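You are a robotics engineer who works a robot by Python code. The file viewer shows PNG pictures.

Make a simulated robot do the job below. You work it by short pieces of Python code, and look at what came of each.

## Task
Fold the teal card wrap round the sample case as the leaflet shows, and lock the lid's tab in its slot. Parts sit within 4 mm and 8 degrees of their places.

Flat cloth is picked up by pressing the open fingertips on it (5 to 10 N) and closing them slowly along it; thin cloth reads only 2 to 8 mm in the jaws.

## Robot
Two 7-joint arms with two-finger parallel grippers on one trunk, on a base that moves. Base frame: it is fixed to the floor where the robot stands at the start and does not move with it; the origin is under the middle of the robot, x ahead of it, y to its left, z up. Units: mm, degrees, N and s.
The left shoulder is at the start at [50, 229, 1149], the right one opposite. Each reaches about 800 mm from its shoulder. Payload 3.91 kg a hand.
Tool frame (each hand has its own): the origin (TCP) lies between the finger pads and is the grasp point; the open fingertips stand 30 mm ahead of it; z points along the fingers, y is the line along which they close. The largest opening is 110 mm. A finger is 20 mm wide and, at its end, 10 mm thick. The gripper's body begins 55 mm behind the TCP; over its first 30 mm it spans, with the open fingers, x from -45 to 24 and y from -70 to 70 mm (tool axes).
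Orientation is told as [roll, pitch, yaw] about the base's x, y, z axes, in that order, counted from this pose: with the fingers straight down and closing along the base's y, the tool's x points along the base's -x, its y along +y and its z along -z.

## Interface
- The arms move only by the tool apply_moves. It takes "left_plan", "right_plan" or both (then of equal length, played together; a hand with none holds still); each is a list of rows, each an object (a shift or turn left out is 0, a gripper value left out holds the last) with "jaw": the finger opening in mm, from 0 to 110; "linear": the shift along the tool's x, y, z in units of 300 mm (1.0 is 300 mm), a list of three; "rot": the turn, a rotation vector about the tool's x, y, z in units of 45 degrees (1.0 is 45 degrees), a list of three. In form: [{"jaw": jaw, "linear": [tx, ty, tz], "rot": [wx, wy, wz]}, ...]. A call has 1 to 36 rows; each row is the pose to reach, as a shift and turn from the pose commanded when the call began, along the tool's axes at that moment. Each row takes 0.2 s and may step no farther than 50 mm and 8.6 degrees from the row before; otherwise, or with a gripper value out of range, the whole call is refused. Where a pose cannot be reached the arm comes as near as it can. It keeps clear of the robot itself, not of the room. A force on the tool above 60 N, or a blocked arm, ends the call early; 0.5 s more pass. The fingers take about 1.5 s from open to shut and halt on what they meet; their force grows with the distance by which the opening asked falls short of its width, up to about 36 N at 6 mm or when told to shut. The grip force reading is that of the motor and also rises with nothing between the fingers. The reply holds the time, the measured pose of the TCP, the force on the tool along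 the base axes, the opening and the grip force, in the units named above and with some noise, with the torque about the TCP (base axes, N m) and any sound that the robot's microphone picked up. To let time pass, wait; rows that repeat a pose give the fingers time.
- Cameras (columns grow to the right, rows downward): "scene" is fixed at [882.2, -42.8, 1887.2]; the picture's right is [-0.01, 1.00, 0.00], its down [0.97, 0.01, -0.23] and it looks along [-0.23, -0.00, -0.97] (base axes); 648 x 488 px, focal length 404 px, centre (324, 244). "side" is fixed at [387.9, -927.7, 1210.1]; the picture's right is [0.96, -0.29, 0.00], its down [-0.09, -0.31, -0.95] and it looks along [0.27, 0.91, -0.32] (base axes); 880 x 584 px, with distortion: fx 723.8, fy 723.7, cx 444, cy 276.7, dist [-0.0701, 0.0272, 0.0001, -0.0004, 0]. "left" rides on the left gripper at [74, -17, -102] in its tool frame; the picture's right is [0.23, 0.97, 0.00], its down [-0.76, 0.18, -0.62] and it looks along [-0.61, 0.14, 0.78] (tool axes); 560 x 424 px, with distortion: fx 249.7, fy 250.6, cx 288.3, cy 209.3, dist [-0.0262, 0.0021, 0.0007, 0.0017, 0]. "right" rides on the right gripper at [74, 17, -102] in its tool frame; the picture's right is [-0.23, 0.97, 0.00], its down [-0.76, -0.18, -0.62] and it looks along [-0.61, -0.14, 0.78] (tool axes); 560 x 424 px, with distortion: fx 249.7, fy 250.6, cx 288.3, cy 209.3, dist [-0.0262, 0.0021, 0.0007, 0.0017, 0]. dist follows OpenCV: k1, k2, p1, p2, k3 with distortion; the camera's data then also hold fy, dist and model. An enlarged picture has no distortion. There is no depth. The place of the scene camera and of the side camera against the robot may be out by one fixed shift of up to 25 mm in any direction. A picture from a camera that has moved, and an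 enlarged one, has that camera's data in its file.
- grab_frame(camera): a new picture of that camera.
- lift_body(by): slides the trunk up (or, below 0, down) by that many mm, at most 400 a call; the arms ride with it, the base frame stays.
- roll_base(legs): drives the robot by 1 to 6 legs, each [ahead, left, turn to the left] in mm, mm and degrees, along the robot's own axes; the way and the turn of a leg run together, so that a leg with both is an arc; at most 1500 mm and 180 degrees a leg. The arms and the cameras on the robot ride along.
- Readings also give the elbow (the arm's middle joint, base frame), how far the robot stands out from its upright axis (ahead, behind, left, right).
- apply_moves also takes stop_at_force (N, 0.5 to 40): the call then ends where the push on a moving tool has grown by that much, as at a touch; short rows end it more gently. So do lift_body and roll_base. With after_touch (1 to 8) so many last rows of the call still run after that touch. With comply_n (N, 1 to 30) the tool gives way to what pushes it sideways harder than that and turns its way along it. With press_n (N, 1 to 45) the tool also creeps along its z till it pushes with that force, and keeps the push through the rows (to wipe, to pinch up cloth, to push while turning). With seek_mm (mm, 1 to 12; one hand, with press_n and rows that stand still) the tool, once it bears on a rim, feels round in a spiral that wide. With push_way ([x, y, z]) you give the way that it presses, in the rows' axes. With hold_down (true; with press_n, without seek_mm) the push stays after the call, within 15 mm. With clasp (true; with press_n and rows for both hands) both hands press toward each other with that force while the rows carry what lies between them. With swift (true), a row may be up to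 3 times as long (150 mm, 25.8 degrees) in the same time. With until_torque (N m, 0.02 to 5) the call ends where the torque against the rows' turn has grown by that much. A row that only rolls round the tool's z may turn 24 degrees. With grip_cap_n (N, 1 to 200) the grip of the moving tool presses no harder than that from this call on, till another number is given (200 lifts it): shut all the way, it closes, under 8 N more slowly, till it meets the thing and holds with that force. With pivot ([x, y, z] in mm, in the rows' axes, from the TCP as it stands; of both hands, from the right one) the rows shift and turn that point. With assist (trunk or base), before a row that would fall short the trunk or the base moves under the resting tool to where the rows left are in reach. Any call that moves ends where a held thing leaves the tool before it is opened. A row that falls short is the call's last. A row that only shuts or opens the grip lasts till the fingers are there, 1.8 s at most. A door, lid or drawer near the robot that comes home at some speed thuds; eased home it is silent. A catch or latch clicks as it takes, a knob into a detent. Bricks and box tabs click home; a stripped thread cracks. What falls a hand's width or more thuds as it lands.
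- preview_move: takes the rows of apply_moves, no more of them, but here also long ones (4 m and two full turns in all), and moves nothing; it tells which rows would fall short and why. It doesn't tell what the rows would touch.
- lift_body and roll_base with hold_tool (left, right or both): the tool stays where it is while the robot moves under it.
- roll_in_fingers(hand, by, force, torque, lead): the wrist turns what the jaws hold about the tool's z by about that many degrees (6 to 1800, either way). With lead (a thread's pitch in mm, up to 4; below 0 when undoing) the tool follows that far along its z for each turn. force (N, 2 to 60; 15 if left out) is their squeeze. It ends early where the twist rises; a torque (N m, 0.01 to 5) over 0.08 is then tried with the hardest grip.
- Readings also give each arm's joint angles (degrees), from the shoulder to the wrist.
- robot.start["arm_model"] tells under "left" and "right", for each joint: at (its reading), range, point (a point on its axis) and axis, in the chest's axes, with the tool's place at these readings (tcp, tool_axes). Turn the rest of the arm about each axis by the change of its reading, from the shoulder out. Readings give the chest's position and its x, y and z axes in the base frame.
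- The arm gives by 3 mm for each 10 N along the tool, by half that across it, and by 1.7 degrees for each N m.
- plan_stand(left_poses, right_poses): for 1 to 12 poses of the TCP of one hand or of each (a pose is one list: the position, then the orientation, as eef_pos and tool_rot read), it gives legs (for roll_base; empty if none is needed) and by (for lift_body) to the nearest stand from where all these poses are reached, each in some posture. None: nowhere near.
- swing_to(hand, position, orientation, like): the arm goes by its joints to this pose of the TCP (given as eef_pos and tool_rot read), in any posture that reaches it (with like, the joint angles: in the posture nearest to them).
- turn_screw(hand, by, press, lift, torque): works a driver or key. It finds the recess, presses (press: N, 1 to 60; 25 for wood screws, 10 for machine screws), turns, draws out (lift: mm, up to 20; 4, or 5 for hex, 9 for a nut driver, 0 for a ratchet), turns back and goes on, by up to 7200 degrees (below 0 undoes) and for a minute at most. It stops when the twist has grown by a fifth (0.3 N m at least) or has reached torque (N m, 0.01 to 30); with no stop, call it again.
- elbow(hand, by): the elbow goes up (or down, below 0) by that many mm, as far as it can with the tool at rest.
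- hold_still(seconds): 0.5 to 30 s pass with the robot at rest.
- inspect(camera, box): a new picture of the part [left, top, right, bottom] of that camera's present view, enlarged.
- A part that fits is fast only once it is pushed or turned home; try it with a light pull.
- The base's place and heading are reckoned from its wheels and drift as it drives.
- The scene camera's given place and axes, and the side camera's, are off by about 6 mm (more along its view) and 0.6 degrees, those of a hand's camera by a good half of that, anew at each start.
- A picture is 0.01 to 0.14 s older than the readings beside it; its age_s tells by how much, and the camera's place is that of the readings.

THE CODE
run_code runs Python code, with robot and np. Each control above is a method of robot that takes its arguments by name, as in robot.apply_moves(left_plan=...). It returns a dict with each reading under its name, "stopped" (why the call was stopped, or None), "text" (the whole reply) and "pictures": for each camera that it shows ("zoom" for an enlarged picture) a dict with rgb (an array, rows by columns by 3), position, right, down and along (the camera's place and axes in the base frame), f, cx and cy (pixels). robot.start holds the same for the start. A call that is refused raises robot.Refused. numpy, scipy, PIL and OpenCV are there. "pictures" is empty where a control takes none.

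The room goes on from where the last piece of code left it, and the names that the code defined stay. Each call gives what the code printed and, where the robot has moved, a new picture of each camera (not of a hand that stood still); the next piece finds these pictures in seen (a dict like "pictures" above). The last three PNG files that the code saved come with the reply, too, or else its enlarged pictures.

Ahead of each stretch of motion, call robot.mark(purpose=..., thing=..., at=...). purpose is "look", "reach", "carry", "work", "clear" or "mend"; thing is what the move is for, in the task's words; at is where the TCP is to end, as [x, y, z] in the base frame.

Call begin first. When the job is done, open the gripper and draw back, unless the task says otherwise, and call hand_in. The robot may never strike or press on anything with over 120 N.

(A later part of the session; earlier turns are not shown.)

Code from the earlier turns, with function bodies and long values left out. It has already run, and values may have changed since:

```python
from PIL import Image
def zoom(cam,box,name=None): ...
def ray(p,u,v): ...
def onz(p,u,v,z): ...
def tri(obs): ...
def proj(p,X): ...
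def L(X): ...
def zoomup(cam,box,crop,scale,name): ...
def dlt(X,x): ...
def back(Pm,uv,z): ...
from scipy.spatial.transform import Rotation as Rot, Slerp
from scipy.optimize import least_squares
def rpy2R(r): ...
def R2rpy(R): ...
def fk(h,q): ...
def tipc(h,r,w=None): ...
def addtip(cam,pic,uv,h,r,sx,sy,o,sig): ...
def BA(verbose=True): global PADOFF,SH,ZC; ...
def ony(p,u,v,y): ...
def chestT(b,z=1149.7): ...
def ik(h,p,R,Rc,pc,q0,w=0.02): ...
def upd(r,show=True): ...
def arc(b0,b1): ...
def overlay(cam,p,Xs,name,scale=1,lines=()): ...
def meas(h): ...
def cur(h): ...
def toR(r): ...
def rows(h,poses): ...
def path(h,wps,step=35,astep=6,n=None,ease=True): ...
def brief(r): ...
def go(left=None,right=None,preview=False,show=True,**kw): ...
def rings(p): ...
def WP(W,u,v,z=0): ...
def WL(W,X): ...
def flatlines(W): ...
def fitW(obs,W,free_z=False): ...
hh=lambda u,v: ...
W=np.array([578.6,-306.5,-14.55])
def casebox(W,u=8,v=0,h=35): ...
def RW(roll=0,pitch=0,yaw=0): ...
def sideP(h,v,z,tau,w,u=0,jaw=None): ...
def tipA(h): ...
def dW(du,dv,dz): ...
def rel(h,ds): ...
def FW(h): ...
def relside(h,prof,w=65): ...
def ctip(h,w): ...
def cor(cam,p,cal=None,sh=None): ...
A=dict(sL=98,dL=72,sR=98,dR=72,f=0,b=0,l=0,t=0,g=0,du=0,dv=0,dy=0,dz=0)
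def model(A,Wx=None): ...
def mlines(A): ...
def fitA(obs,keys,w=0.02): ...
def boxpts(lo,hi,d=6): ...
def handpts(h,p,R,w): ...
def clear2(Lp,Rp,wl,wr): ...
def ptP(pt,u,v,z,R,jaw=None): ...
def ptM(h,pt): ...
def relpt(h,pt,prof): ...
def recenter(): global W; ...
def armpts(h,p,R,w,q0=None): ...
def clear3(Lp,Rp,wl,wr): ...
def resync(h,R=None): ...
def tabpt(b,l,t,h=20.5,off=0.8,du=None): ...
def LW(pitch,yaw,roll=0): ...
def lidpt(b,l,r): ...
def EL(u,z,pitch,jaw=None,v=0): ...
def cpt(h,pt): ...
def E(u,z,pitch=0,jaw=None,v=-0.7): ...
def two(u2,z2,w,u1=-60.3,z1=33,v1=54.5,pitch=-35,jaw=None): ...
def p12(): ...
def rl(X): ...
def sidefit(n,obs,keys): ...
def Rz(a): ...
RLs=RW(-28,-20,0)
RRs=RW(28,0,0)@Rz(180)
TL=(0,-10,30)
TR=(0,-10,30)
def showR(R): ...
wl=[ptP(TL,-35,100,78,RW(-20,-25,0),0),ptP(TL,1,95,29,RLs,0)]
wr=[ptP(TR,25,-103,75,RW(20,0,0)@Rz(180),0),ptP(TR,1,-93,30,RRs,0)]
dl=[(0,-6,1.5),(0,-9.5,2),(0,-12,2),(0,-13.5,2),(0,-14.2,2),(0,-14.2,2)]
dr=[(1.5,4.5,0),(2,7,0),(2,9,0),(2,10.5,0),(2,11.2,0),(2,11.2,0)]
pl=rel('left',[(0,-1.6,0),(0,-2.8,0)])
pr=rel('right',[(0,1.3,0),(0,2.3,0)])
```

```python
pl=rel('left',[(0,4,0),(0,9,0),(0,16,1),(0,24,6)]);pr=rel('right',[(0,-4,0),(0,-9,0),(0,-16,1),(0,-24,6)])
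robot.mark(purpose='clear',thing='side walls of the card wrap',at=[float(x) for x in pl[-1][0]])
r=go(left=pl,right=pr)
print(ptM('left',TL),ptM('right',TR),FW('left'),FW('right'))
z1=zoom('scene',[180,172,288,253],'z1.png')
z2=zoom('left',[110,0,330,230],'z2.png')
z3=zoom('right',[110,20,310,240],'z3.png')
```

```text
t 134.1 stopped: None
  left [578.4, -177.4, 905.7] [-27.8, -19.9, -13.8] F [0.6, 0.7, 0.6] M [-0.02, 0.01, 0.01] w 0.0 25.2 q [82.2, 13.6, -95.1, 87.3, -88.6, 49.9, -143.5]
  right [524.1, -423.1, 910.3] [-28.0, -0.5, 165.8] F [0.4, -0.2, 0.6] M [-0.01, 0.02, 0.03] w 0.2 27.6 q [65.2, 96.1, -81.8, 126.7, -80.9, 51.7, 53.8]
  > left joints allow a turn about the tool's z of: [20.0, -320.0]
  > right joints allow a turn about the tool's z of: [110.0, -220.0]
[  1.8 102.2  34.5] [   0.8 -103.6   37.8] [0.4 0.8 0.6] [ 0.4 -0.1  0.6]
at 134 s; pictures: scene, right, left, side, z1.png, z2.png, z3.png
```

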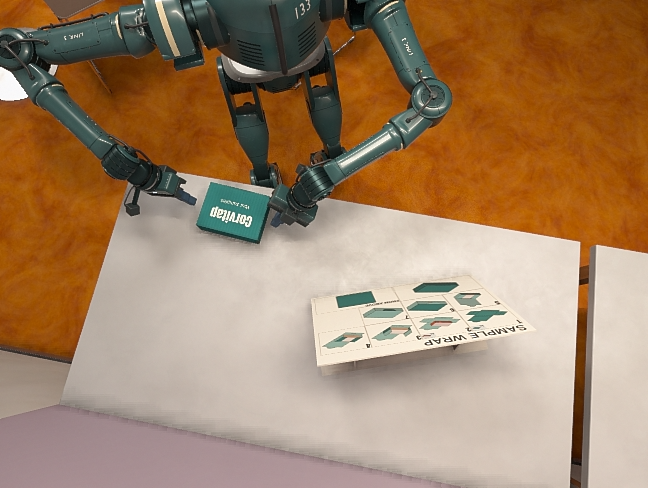

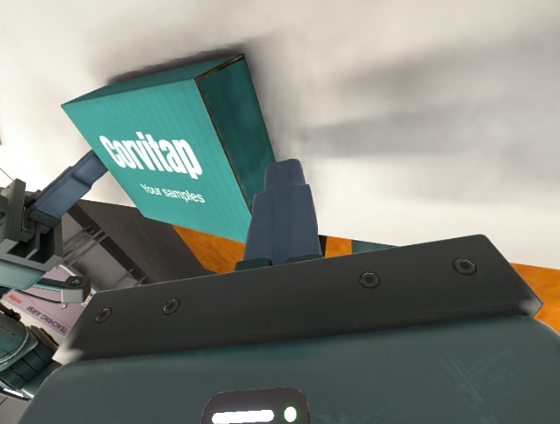

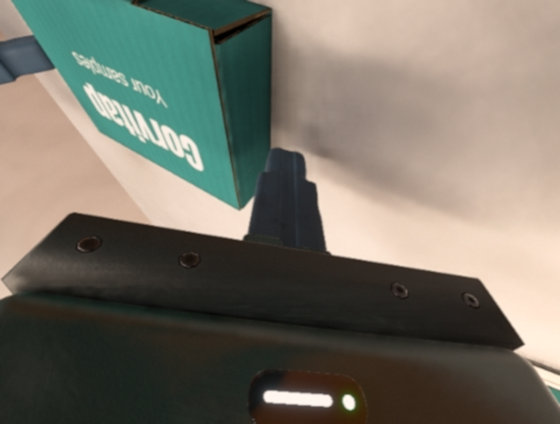

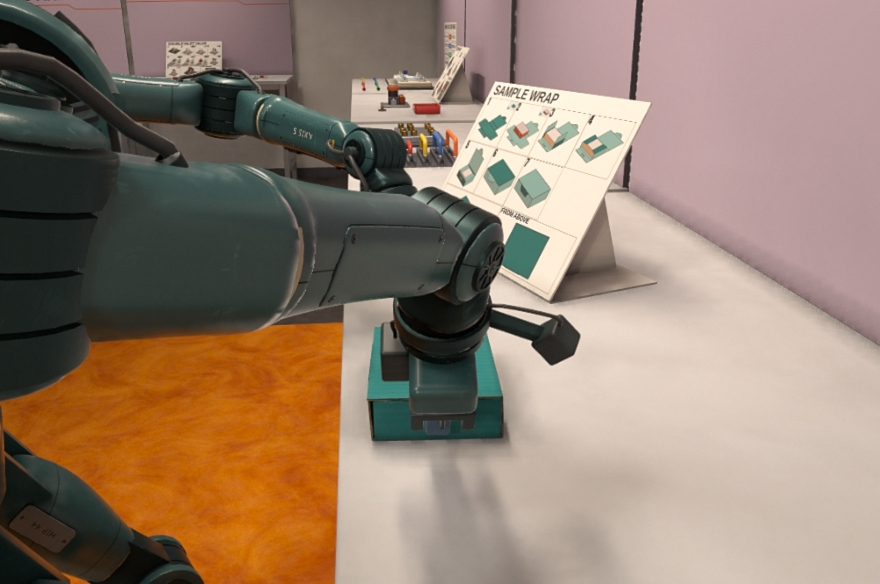

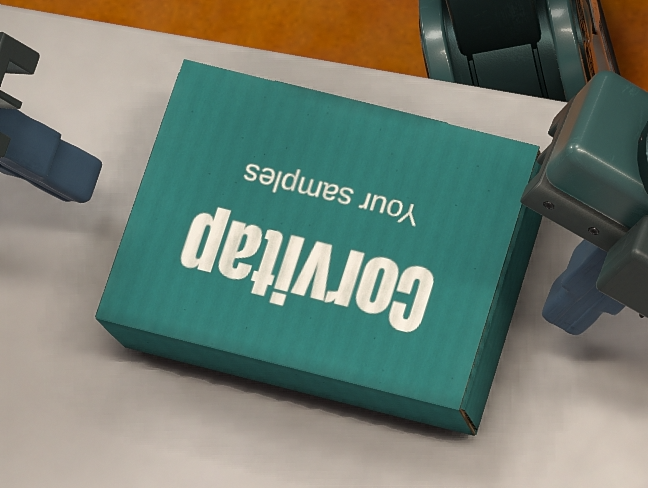

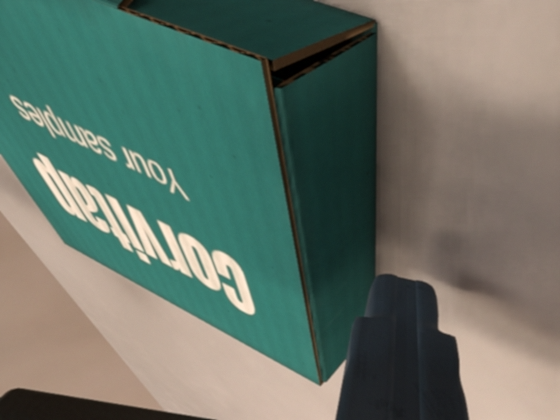

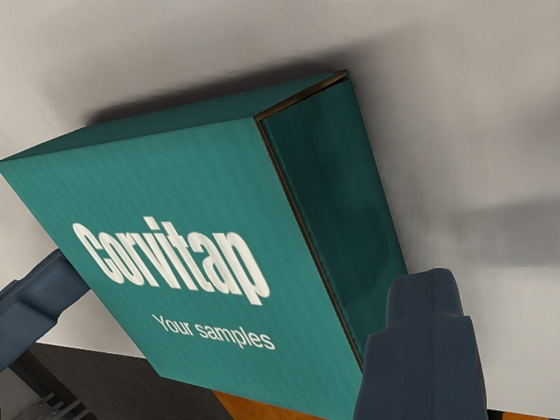

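```python
wl=[(WP(W,-30,128,100),RW(-20,-24,0),0),(WP(W,-125,110,150),RW(-10,-35,0),110)]
wr=[(WP(W,10,-135,105),RW(22,0,0)@Rz(180),0),(WP(W,50,-160,185),RW(12,0,0)@Rz(180),110)]
pl=path('left',wl,n=8);pr=path('right',wr,n=8)
r=go(left=pl,right=pr,preview=True)
if 'every row' in r['text']:
    robot.mark(purpose='clear',thing='card wrap',at=[float(x) for x in pl[-1][0]])
    r=go(left=pl,right=pr)
    print(r['text'])
z1=zoom('scene',[180,172,288,253],'z1.png')
z2=zoom('side',[350,310,530,455],'z2.png')
```

```text
every row is in reach
t 136.1 stopped: None
  left [461.0, -163.3, 998.7] [-9.9, -34.8, -14.0] F [0.4, -0.2, -0.7] M [-0.01, -0.01, -0.01] w 110.0 0.0 q [99.8, 18.8, -97.1, 128.3, -119.7, 66.6, -94.2]
  right [562.0, -466.4, 1036.3] [-11.9, -0.6, 165.7] F [-0.1, 0.3, 0.4] M [0.0, 0.01, 0.02] w 110.4 0.0 q [77.0, 87.7, -62.0, 116.4, -77.1, 93.6, 60.2]
  > left joints allow a turn about the tool's z of: [160.0, -310.0]
  > right joints allow a turn about the tool's z of: [110.0, -230.0]
time_s: 136.1
left_eef_pos: [461.0, -163.3, 998.7]
left_tool_rot: [-9.9, -34.8, -14.0]
left_wrist_force: [0.4, -0.2, -0.7]
left_moment: [-0.01, -0.01, -0.01]
left_grip_width: 110.0
left_finger_force: 0.0
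left_joint angles: [99.8, 18.8, -97.1, 128.3, -119.7, 66.6, -94.2]
left_elbow: [359.7, 193.3, 1195.5]
right_eef_pos: [562.0, -466.4, 1036.3]
right_tool_rot: [-11.9, -0.6, 165.7]
right_wrist_force: [-0.1, 0.3, 0.4]
right_moment: [0.0, 0.01, 0.02]
right_grip_width: 110.4
right_finger_force: 0.0
right_joint angles: [77.0, 87.7, -62.0, 116.4, -77.1, 93.6, 60.2]
right_elbow: [332.8, -694.8, 1150.6]
left joints allow a turn about the tool's z of: [160.0, -310.0]
right joints allow a turn about the tool's z of: [110.0, -230.0]
trunk travel left (down, up): [-368.0, 135.0]
robot x, y, heading: [111.1, -198.2, 15.5]
stands out: [433.0, 295.0, 371.0, 599.0]
chest position: [110.5, -198.4, 1147.2]
chest axes: [[0.9634, 0.268, -0.0001], [-0.268, 0.9634, 0.0], [0.0001, 0.0, 1.0]]
at 136 s; pictures: scene, right, left, side, z1.png, z2.png
```

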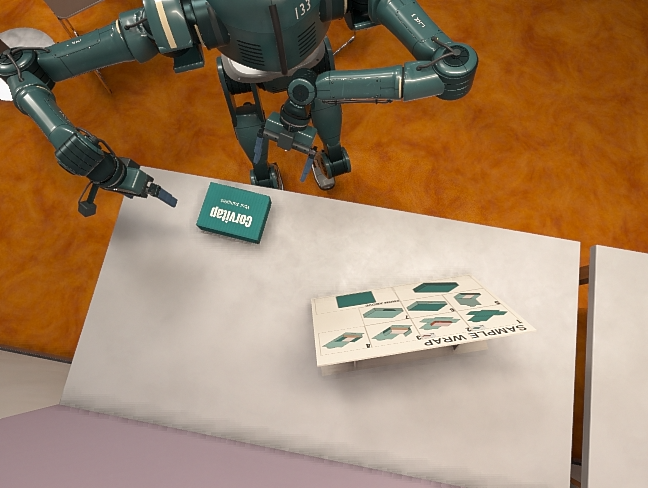

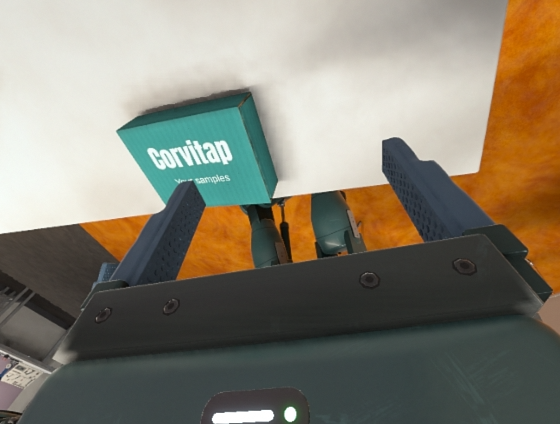

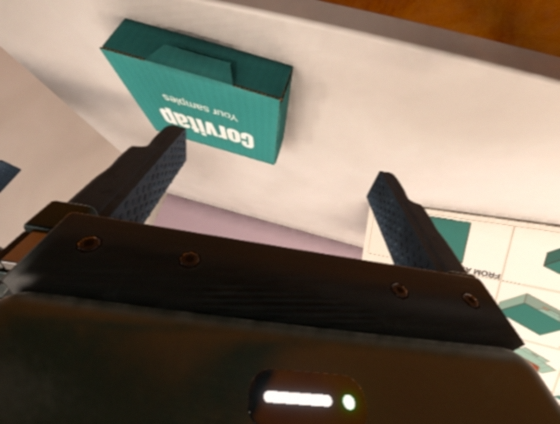

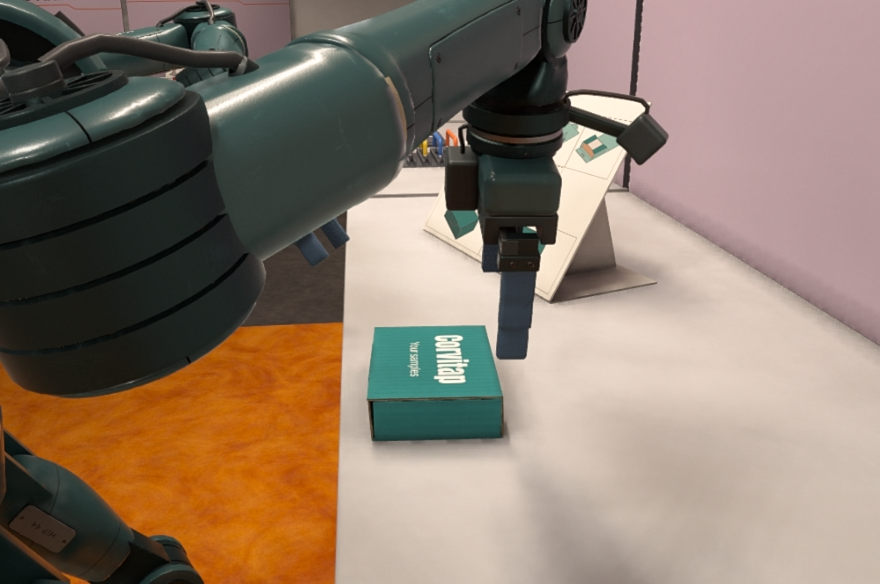

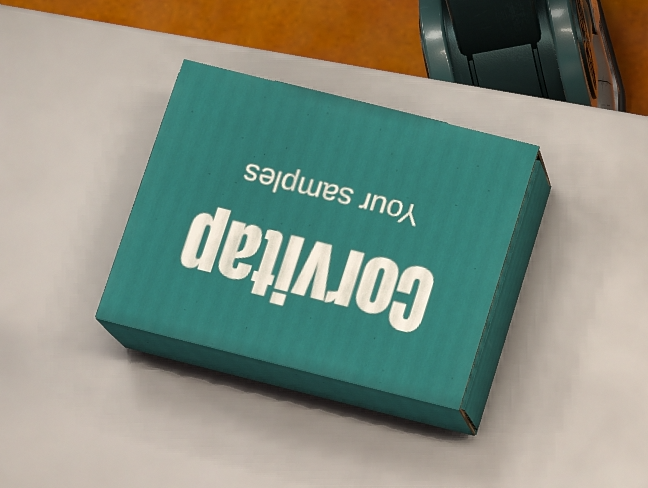

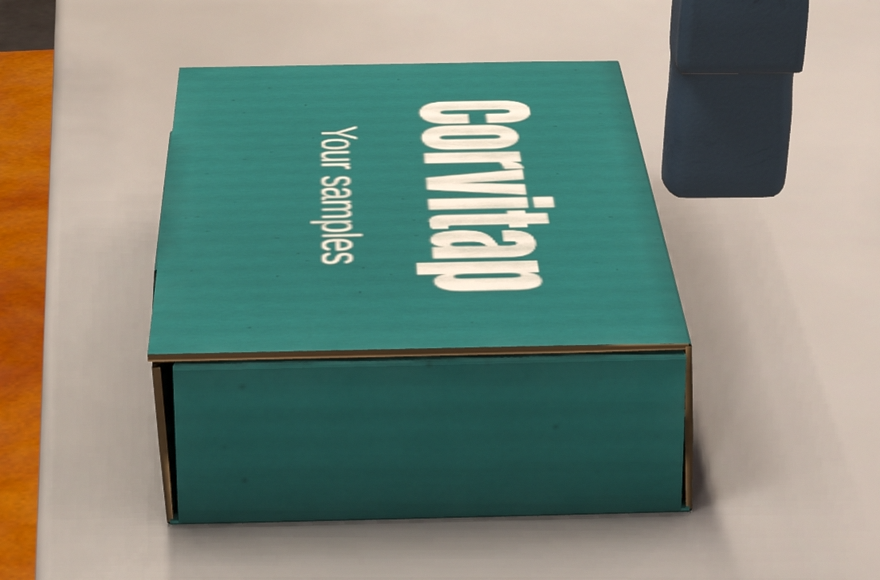

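```python
z2=zoom('left',[95,5,305,165],'z2.png')
z3=zoom('left',[135,25,245,105],'z3.png')
z4=zoom('scene',[305,270,540,375])
Image.fromarray(z4['rgb'][::-1,::-1]).resize((z4['rgb'].shape[1]*2,z4['rgb'].shape[0]*2),Image.LANCZOS).save('z4.png')
```

```text
at 136 s; pictures: z2.png, z3.png, z4.png
```

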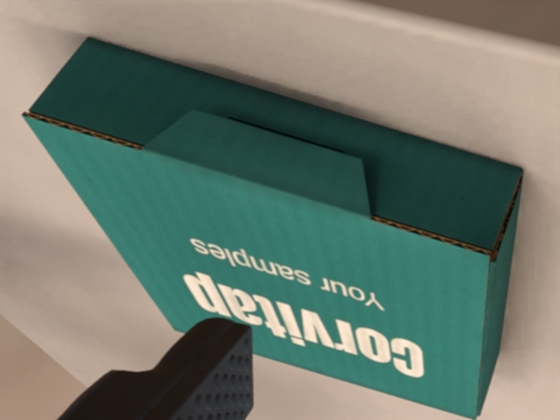

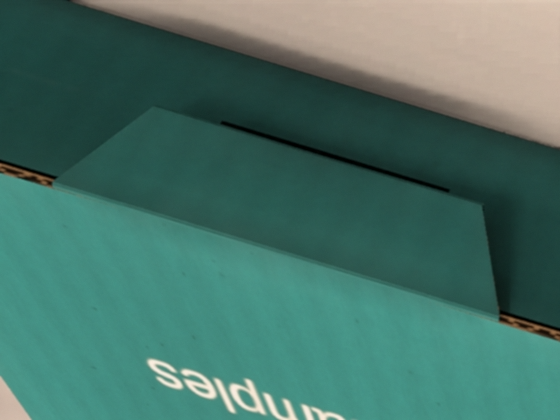

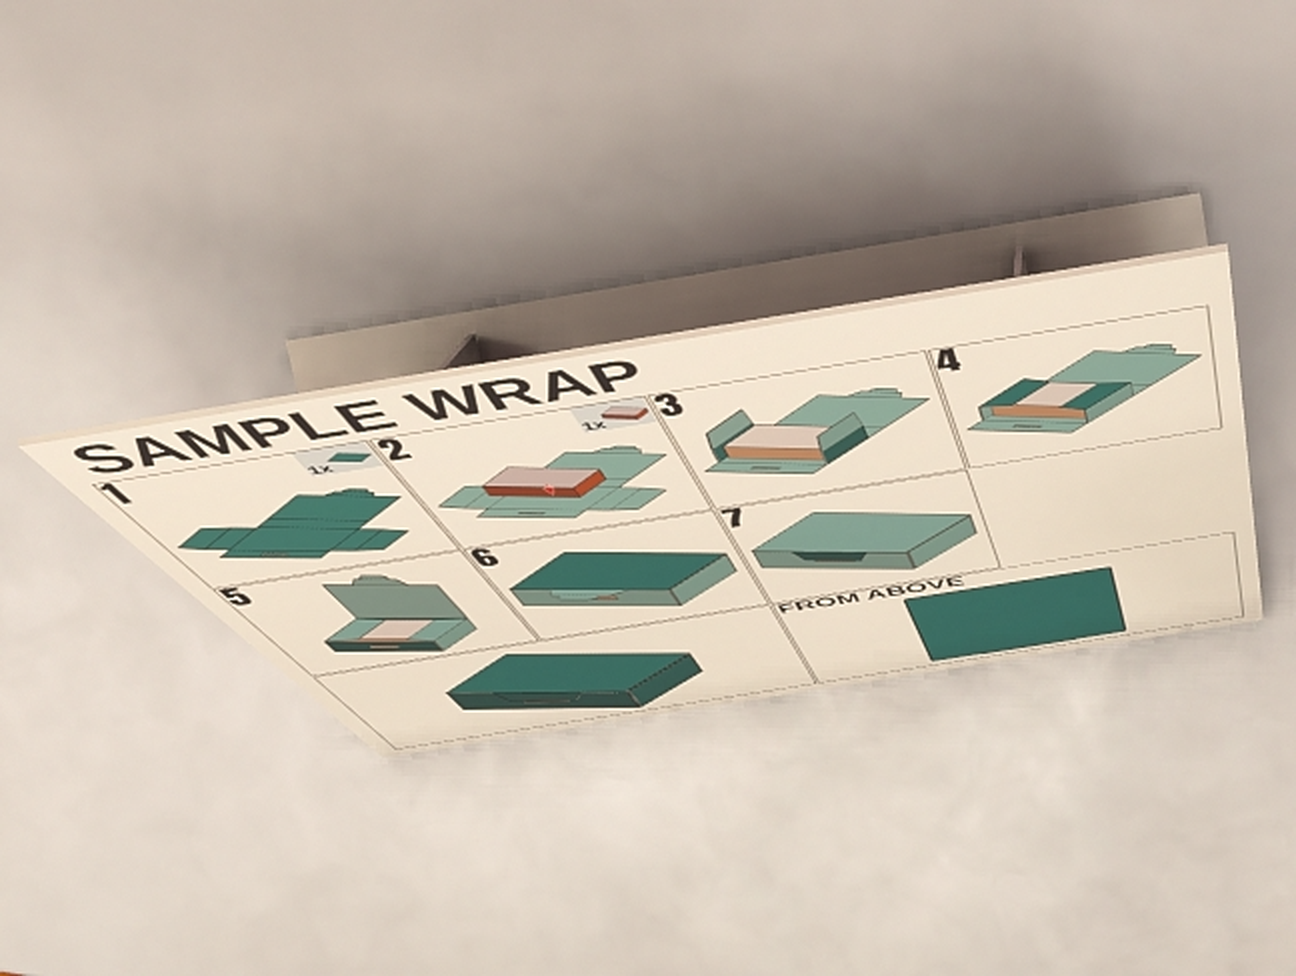

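```python
z5=zoom('side',[360,355,400,445],'z5.png')
```

```text
at 136 s; pictures: z5.png
```

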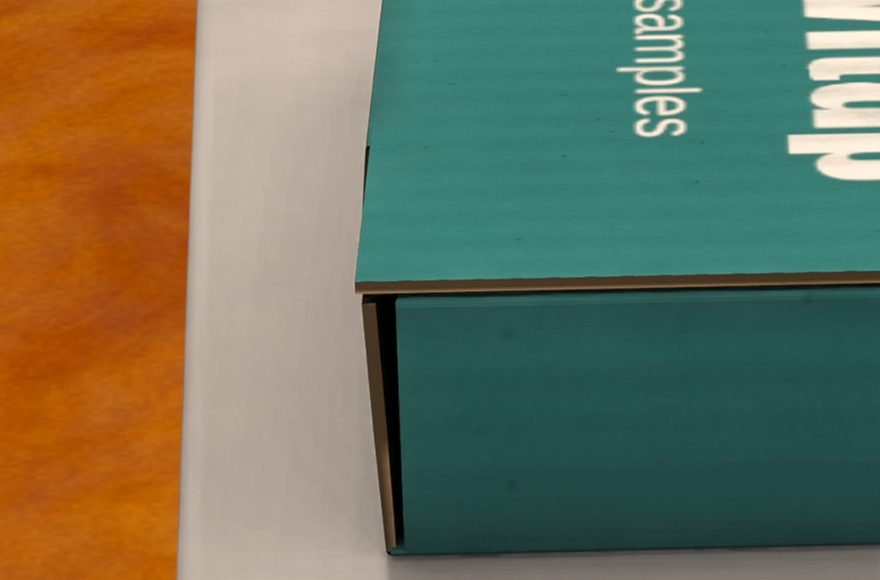

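```python
cs=cor('side',z5);cl=cor('left',z2);cc=cor('scene',z1)
print(WL(W,cs['position']))
obs=[(cc,'lidR',(184,60)),(cc,'lidL',(539,147)),(cc,'lidhR',(96,318)),(cc,'lidhL',(461,409)),(cc,'baseBL',(476,434)),(cc,'baseFL',(551,187)),
(cs,'lidR',(356,288)),(cs,'frontR',(369,303)),(cs,'fhR',(391,550)),(cs,'topFR',(397,303)),(cs,'tabhR',(370,150))]
A['sL']=90
fitA(obs,['du','dv','dy','dz','f','b','l','sR'])
# left camera: refit its pose on the box, then the tab angle
pts=[('lidR',(24,116)),('lidL',(494,257)),('fhR',(88,38)),('fhL',(521,169)),('tabhR',(143,149)),('tabhL',(370,219)),('tabR',(193,109)),('tabL',(361,159)),('lidhL',(476,419))]
def f(x):
    q=dict(cl);Rr=Rot.from_rotvec(np.radians(x[3:6]))
    q['position']=np.array(cl['position'])+x[:3]
    for k in('right','down','along'): q[k]=Rr.apply(cl[k])
    M=model({**A,'t':x[6]})
    return np.concatenate([proj(q,M[n])[0]-np.array(uv) for n,uv in pts]+[x[:3]*0.2,x[3:6]*1])
s=least_squares(f,[0]*6+[86]);print(s.x,s.fun)
c=WL(W,cs['position']);e=WL(W,model(A)['lidR']);print('sight',np.degrees(np.arctan2(c[0]-e[0],c[2]-e[2])))
```

```text
[ -24.  -661.1  359. ]
{'du': 1.3, 'dv': -2.0, 'dy': -0.5, 'dz': 0.5, 'f': 86.8, 'b': 90.8, 'l': 89.5, 'sR': 91.6} res [ 1.2  0.1  0.4  0.1  0.7 -2.1 -1.7 -1.2  1.4 -3.2 -0.2  2.2 -0.3  0.1 -0.2 -3.   3.7  3.7 -3.  -0.3  1.4 -0.3]
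[-0.3 -2.  -2.4  0.  -0.6 -0.4 82.2] [-1.7 -1.3 -3.4 -1.8  0.1  0.9  1.9  1.   0.5  2.1  0.8  0.3  0.8 -0.7  1.1  0.   0.3 -0.6 -0.1 -0.4 -0.5  0.  -0.6 -0.4]
sight 6.9100002235885345
at 136 s; pictures: none, as the robot has not moved
```

Request:
hand_in()

```text
Handed in.
```

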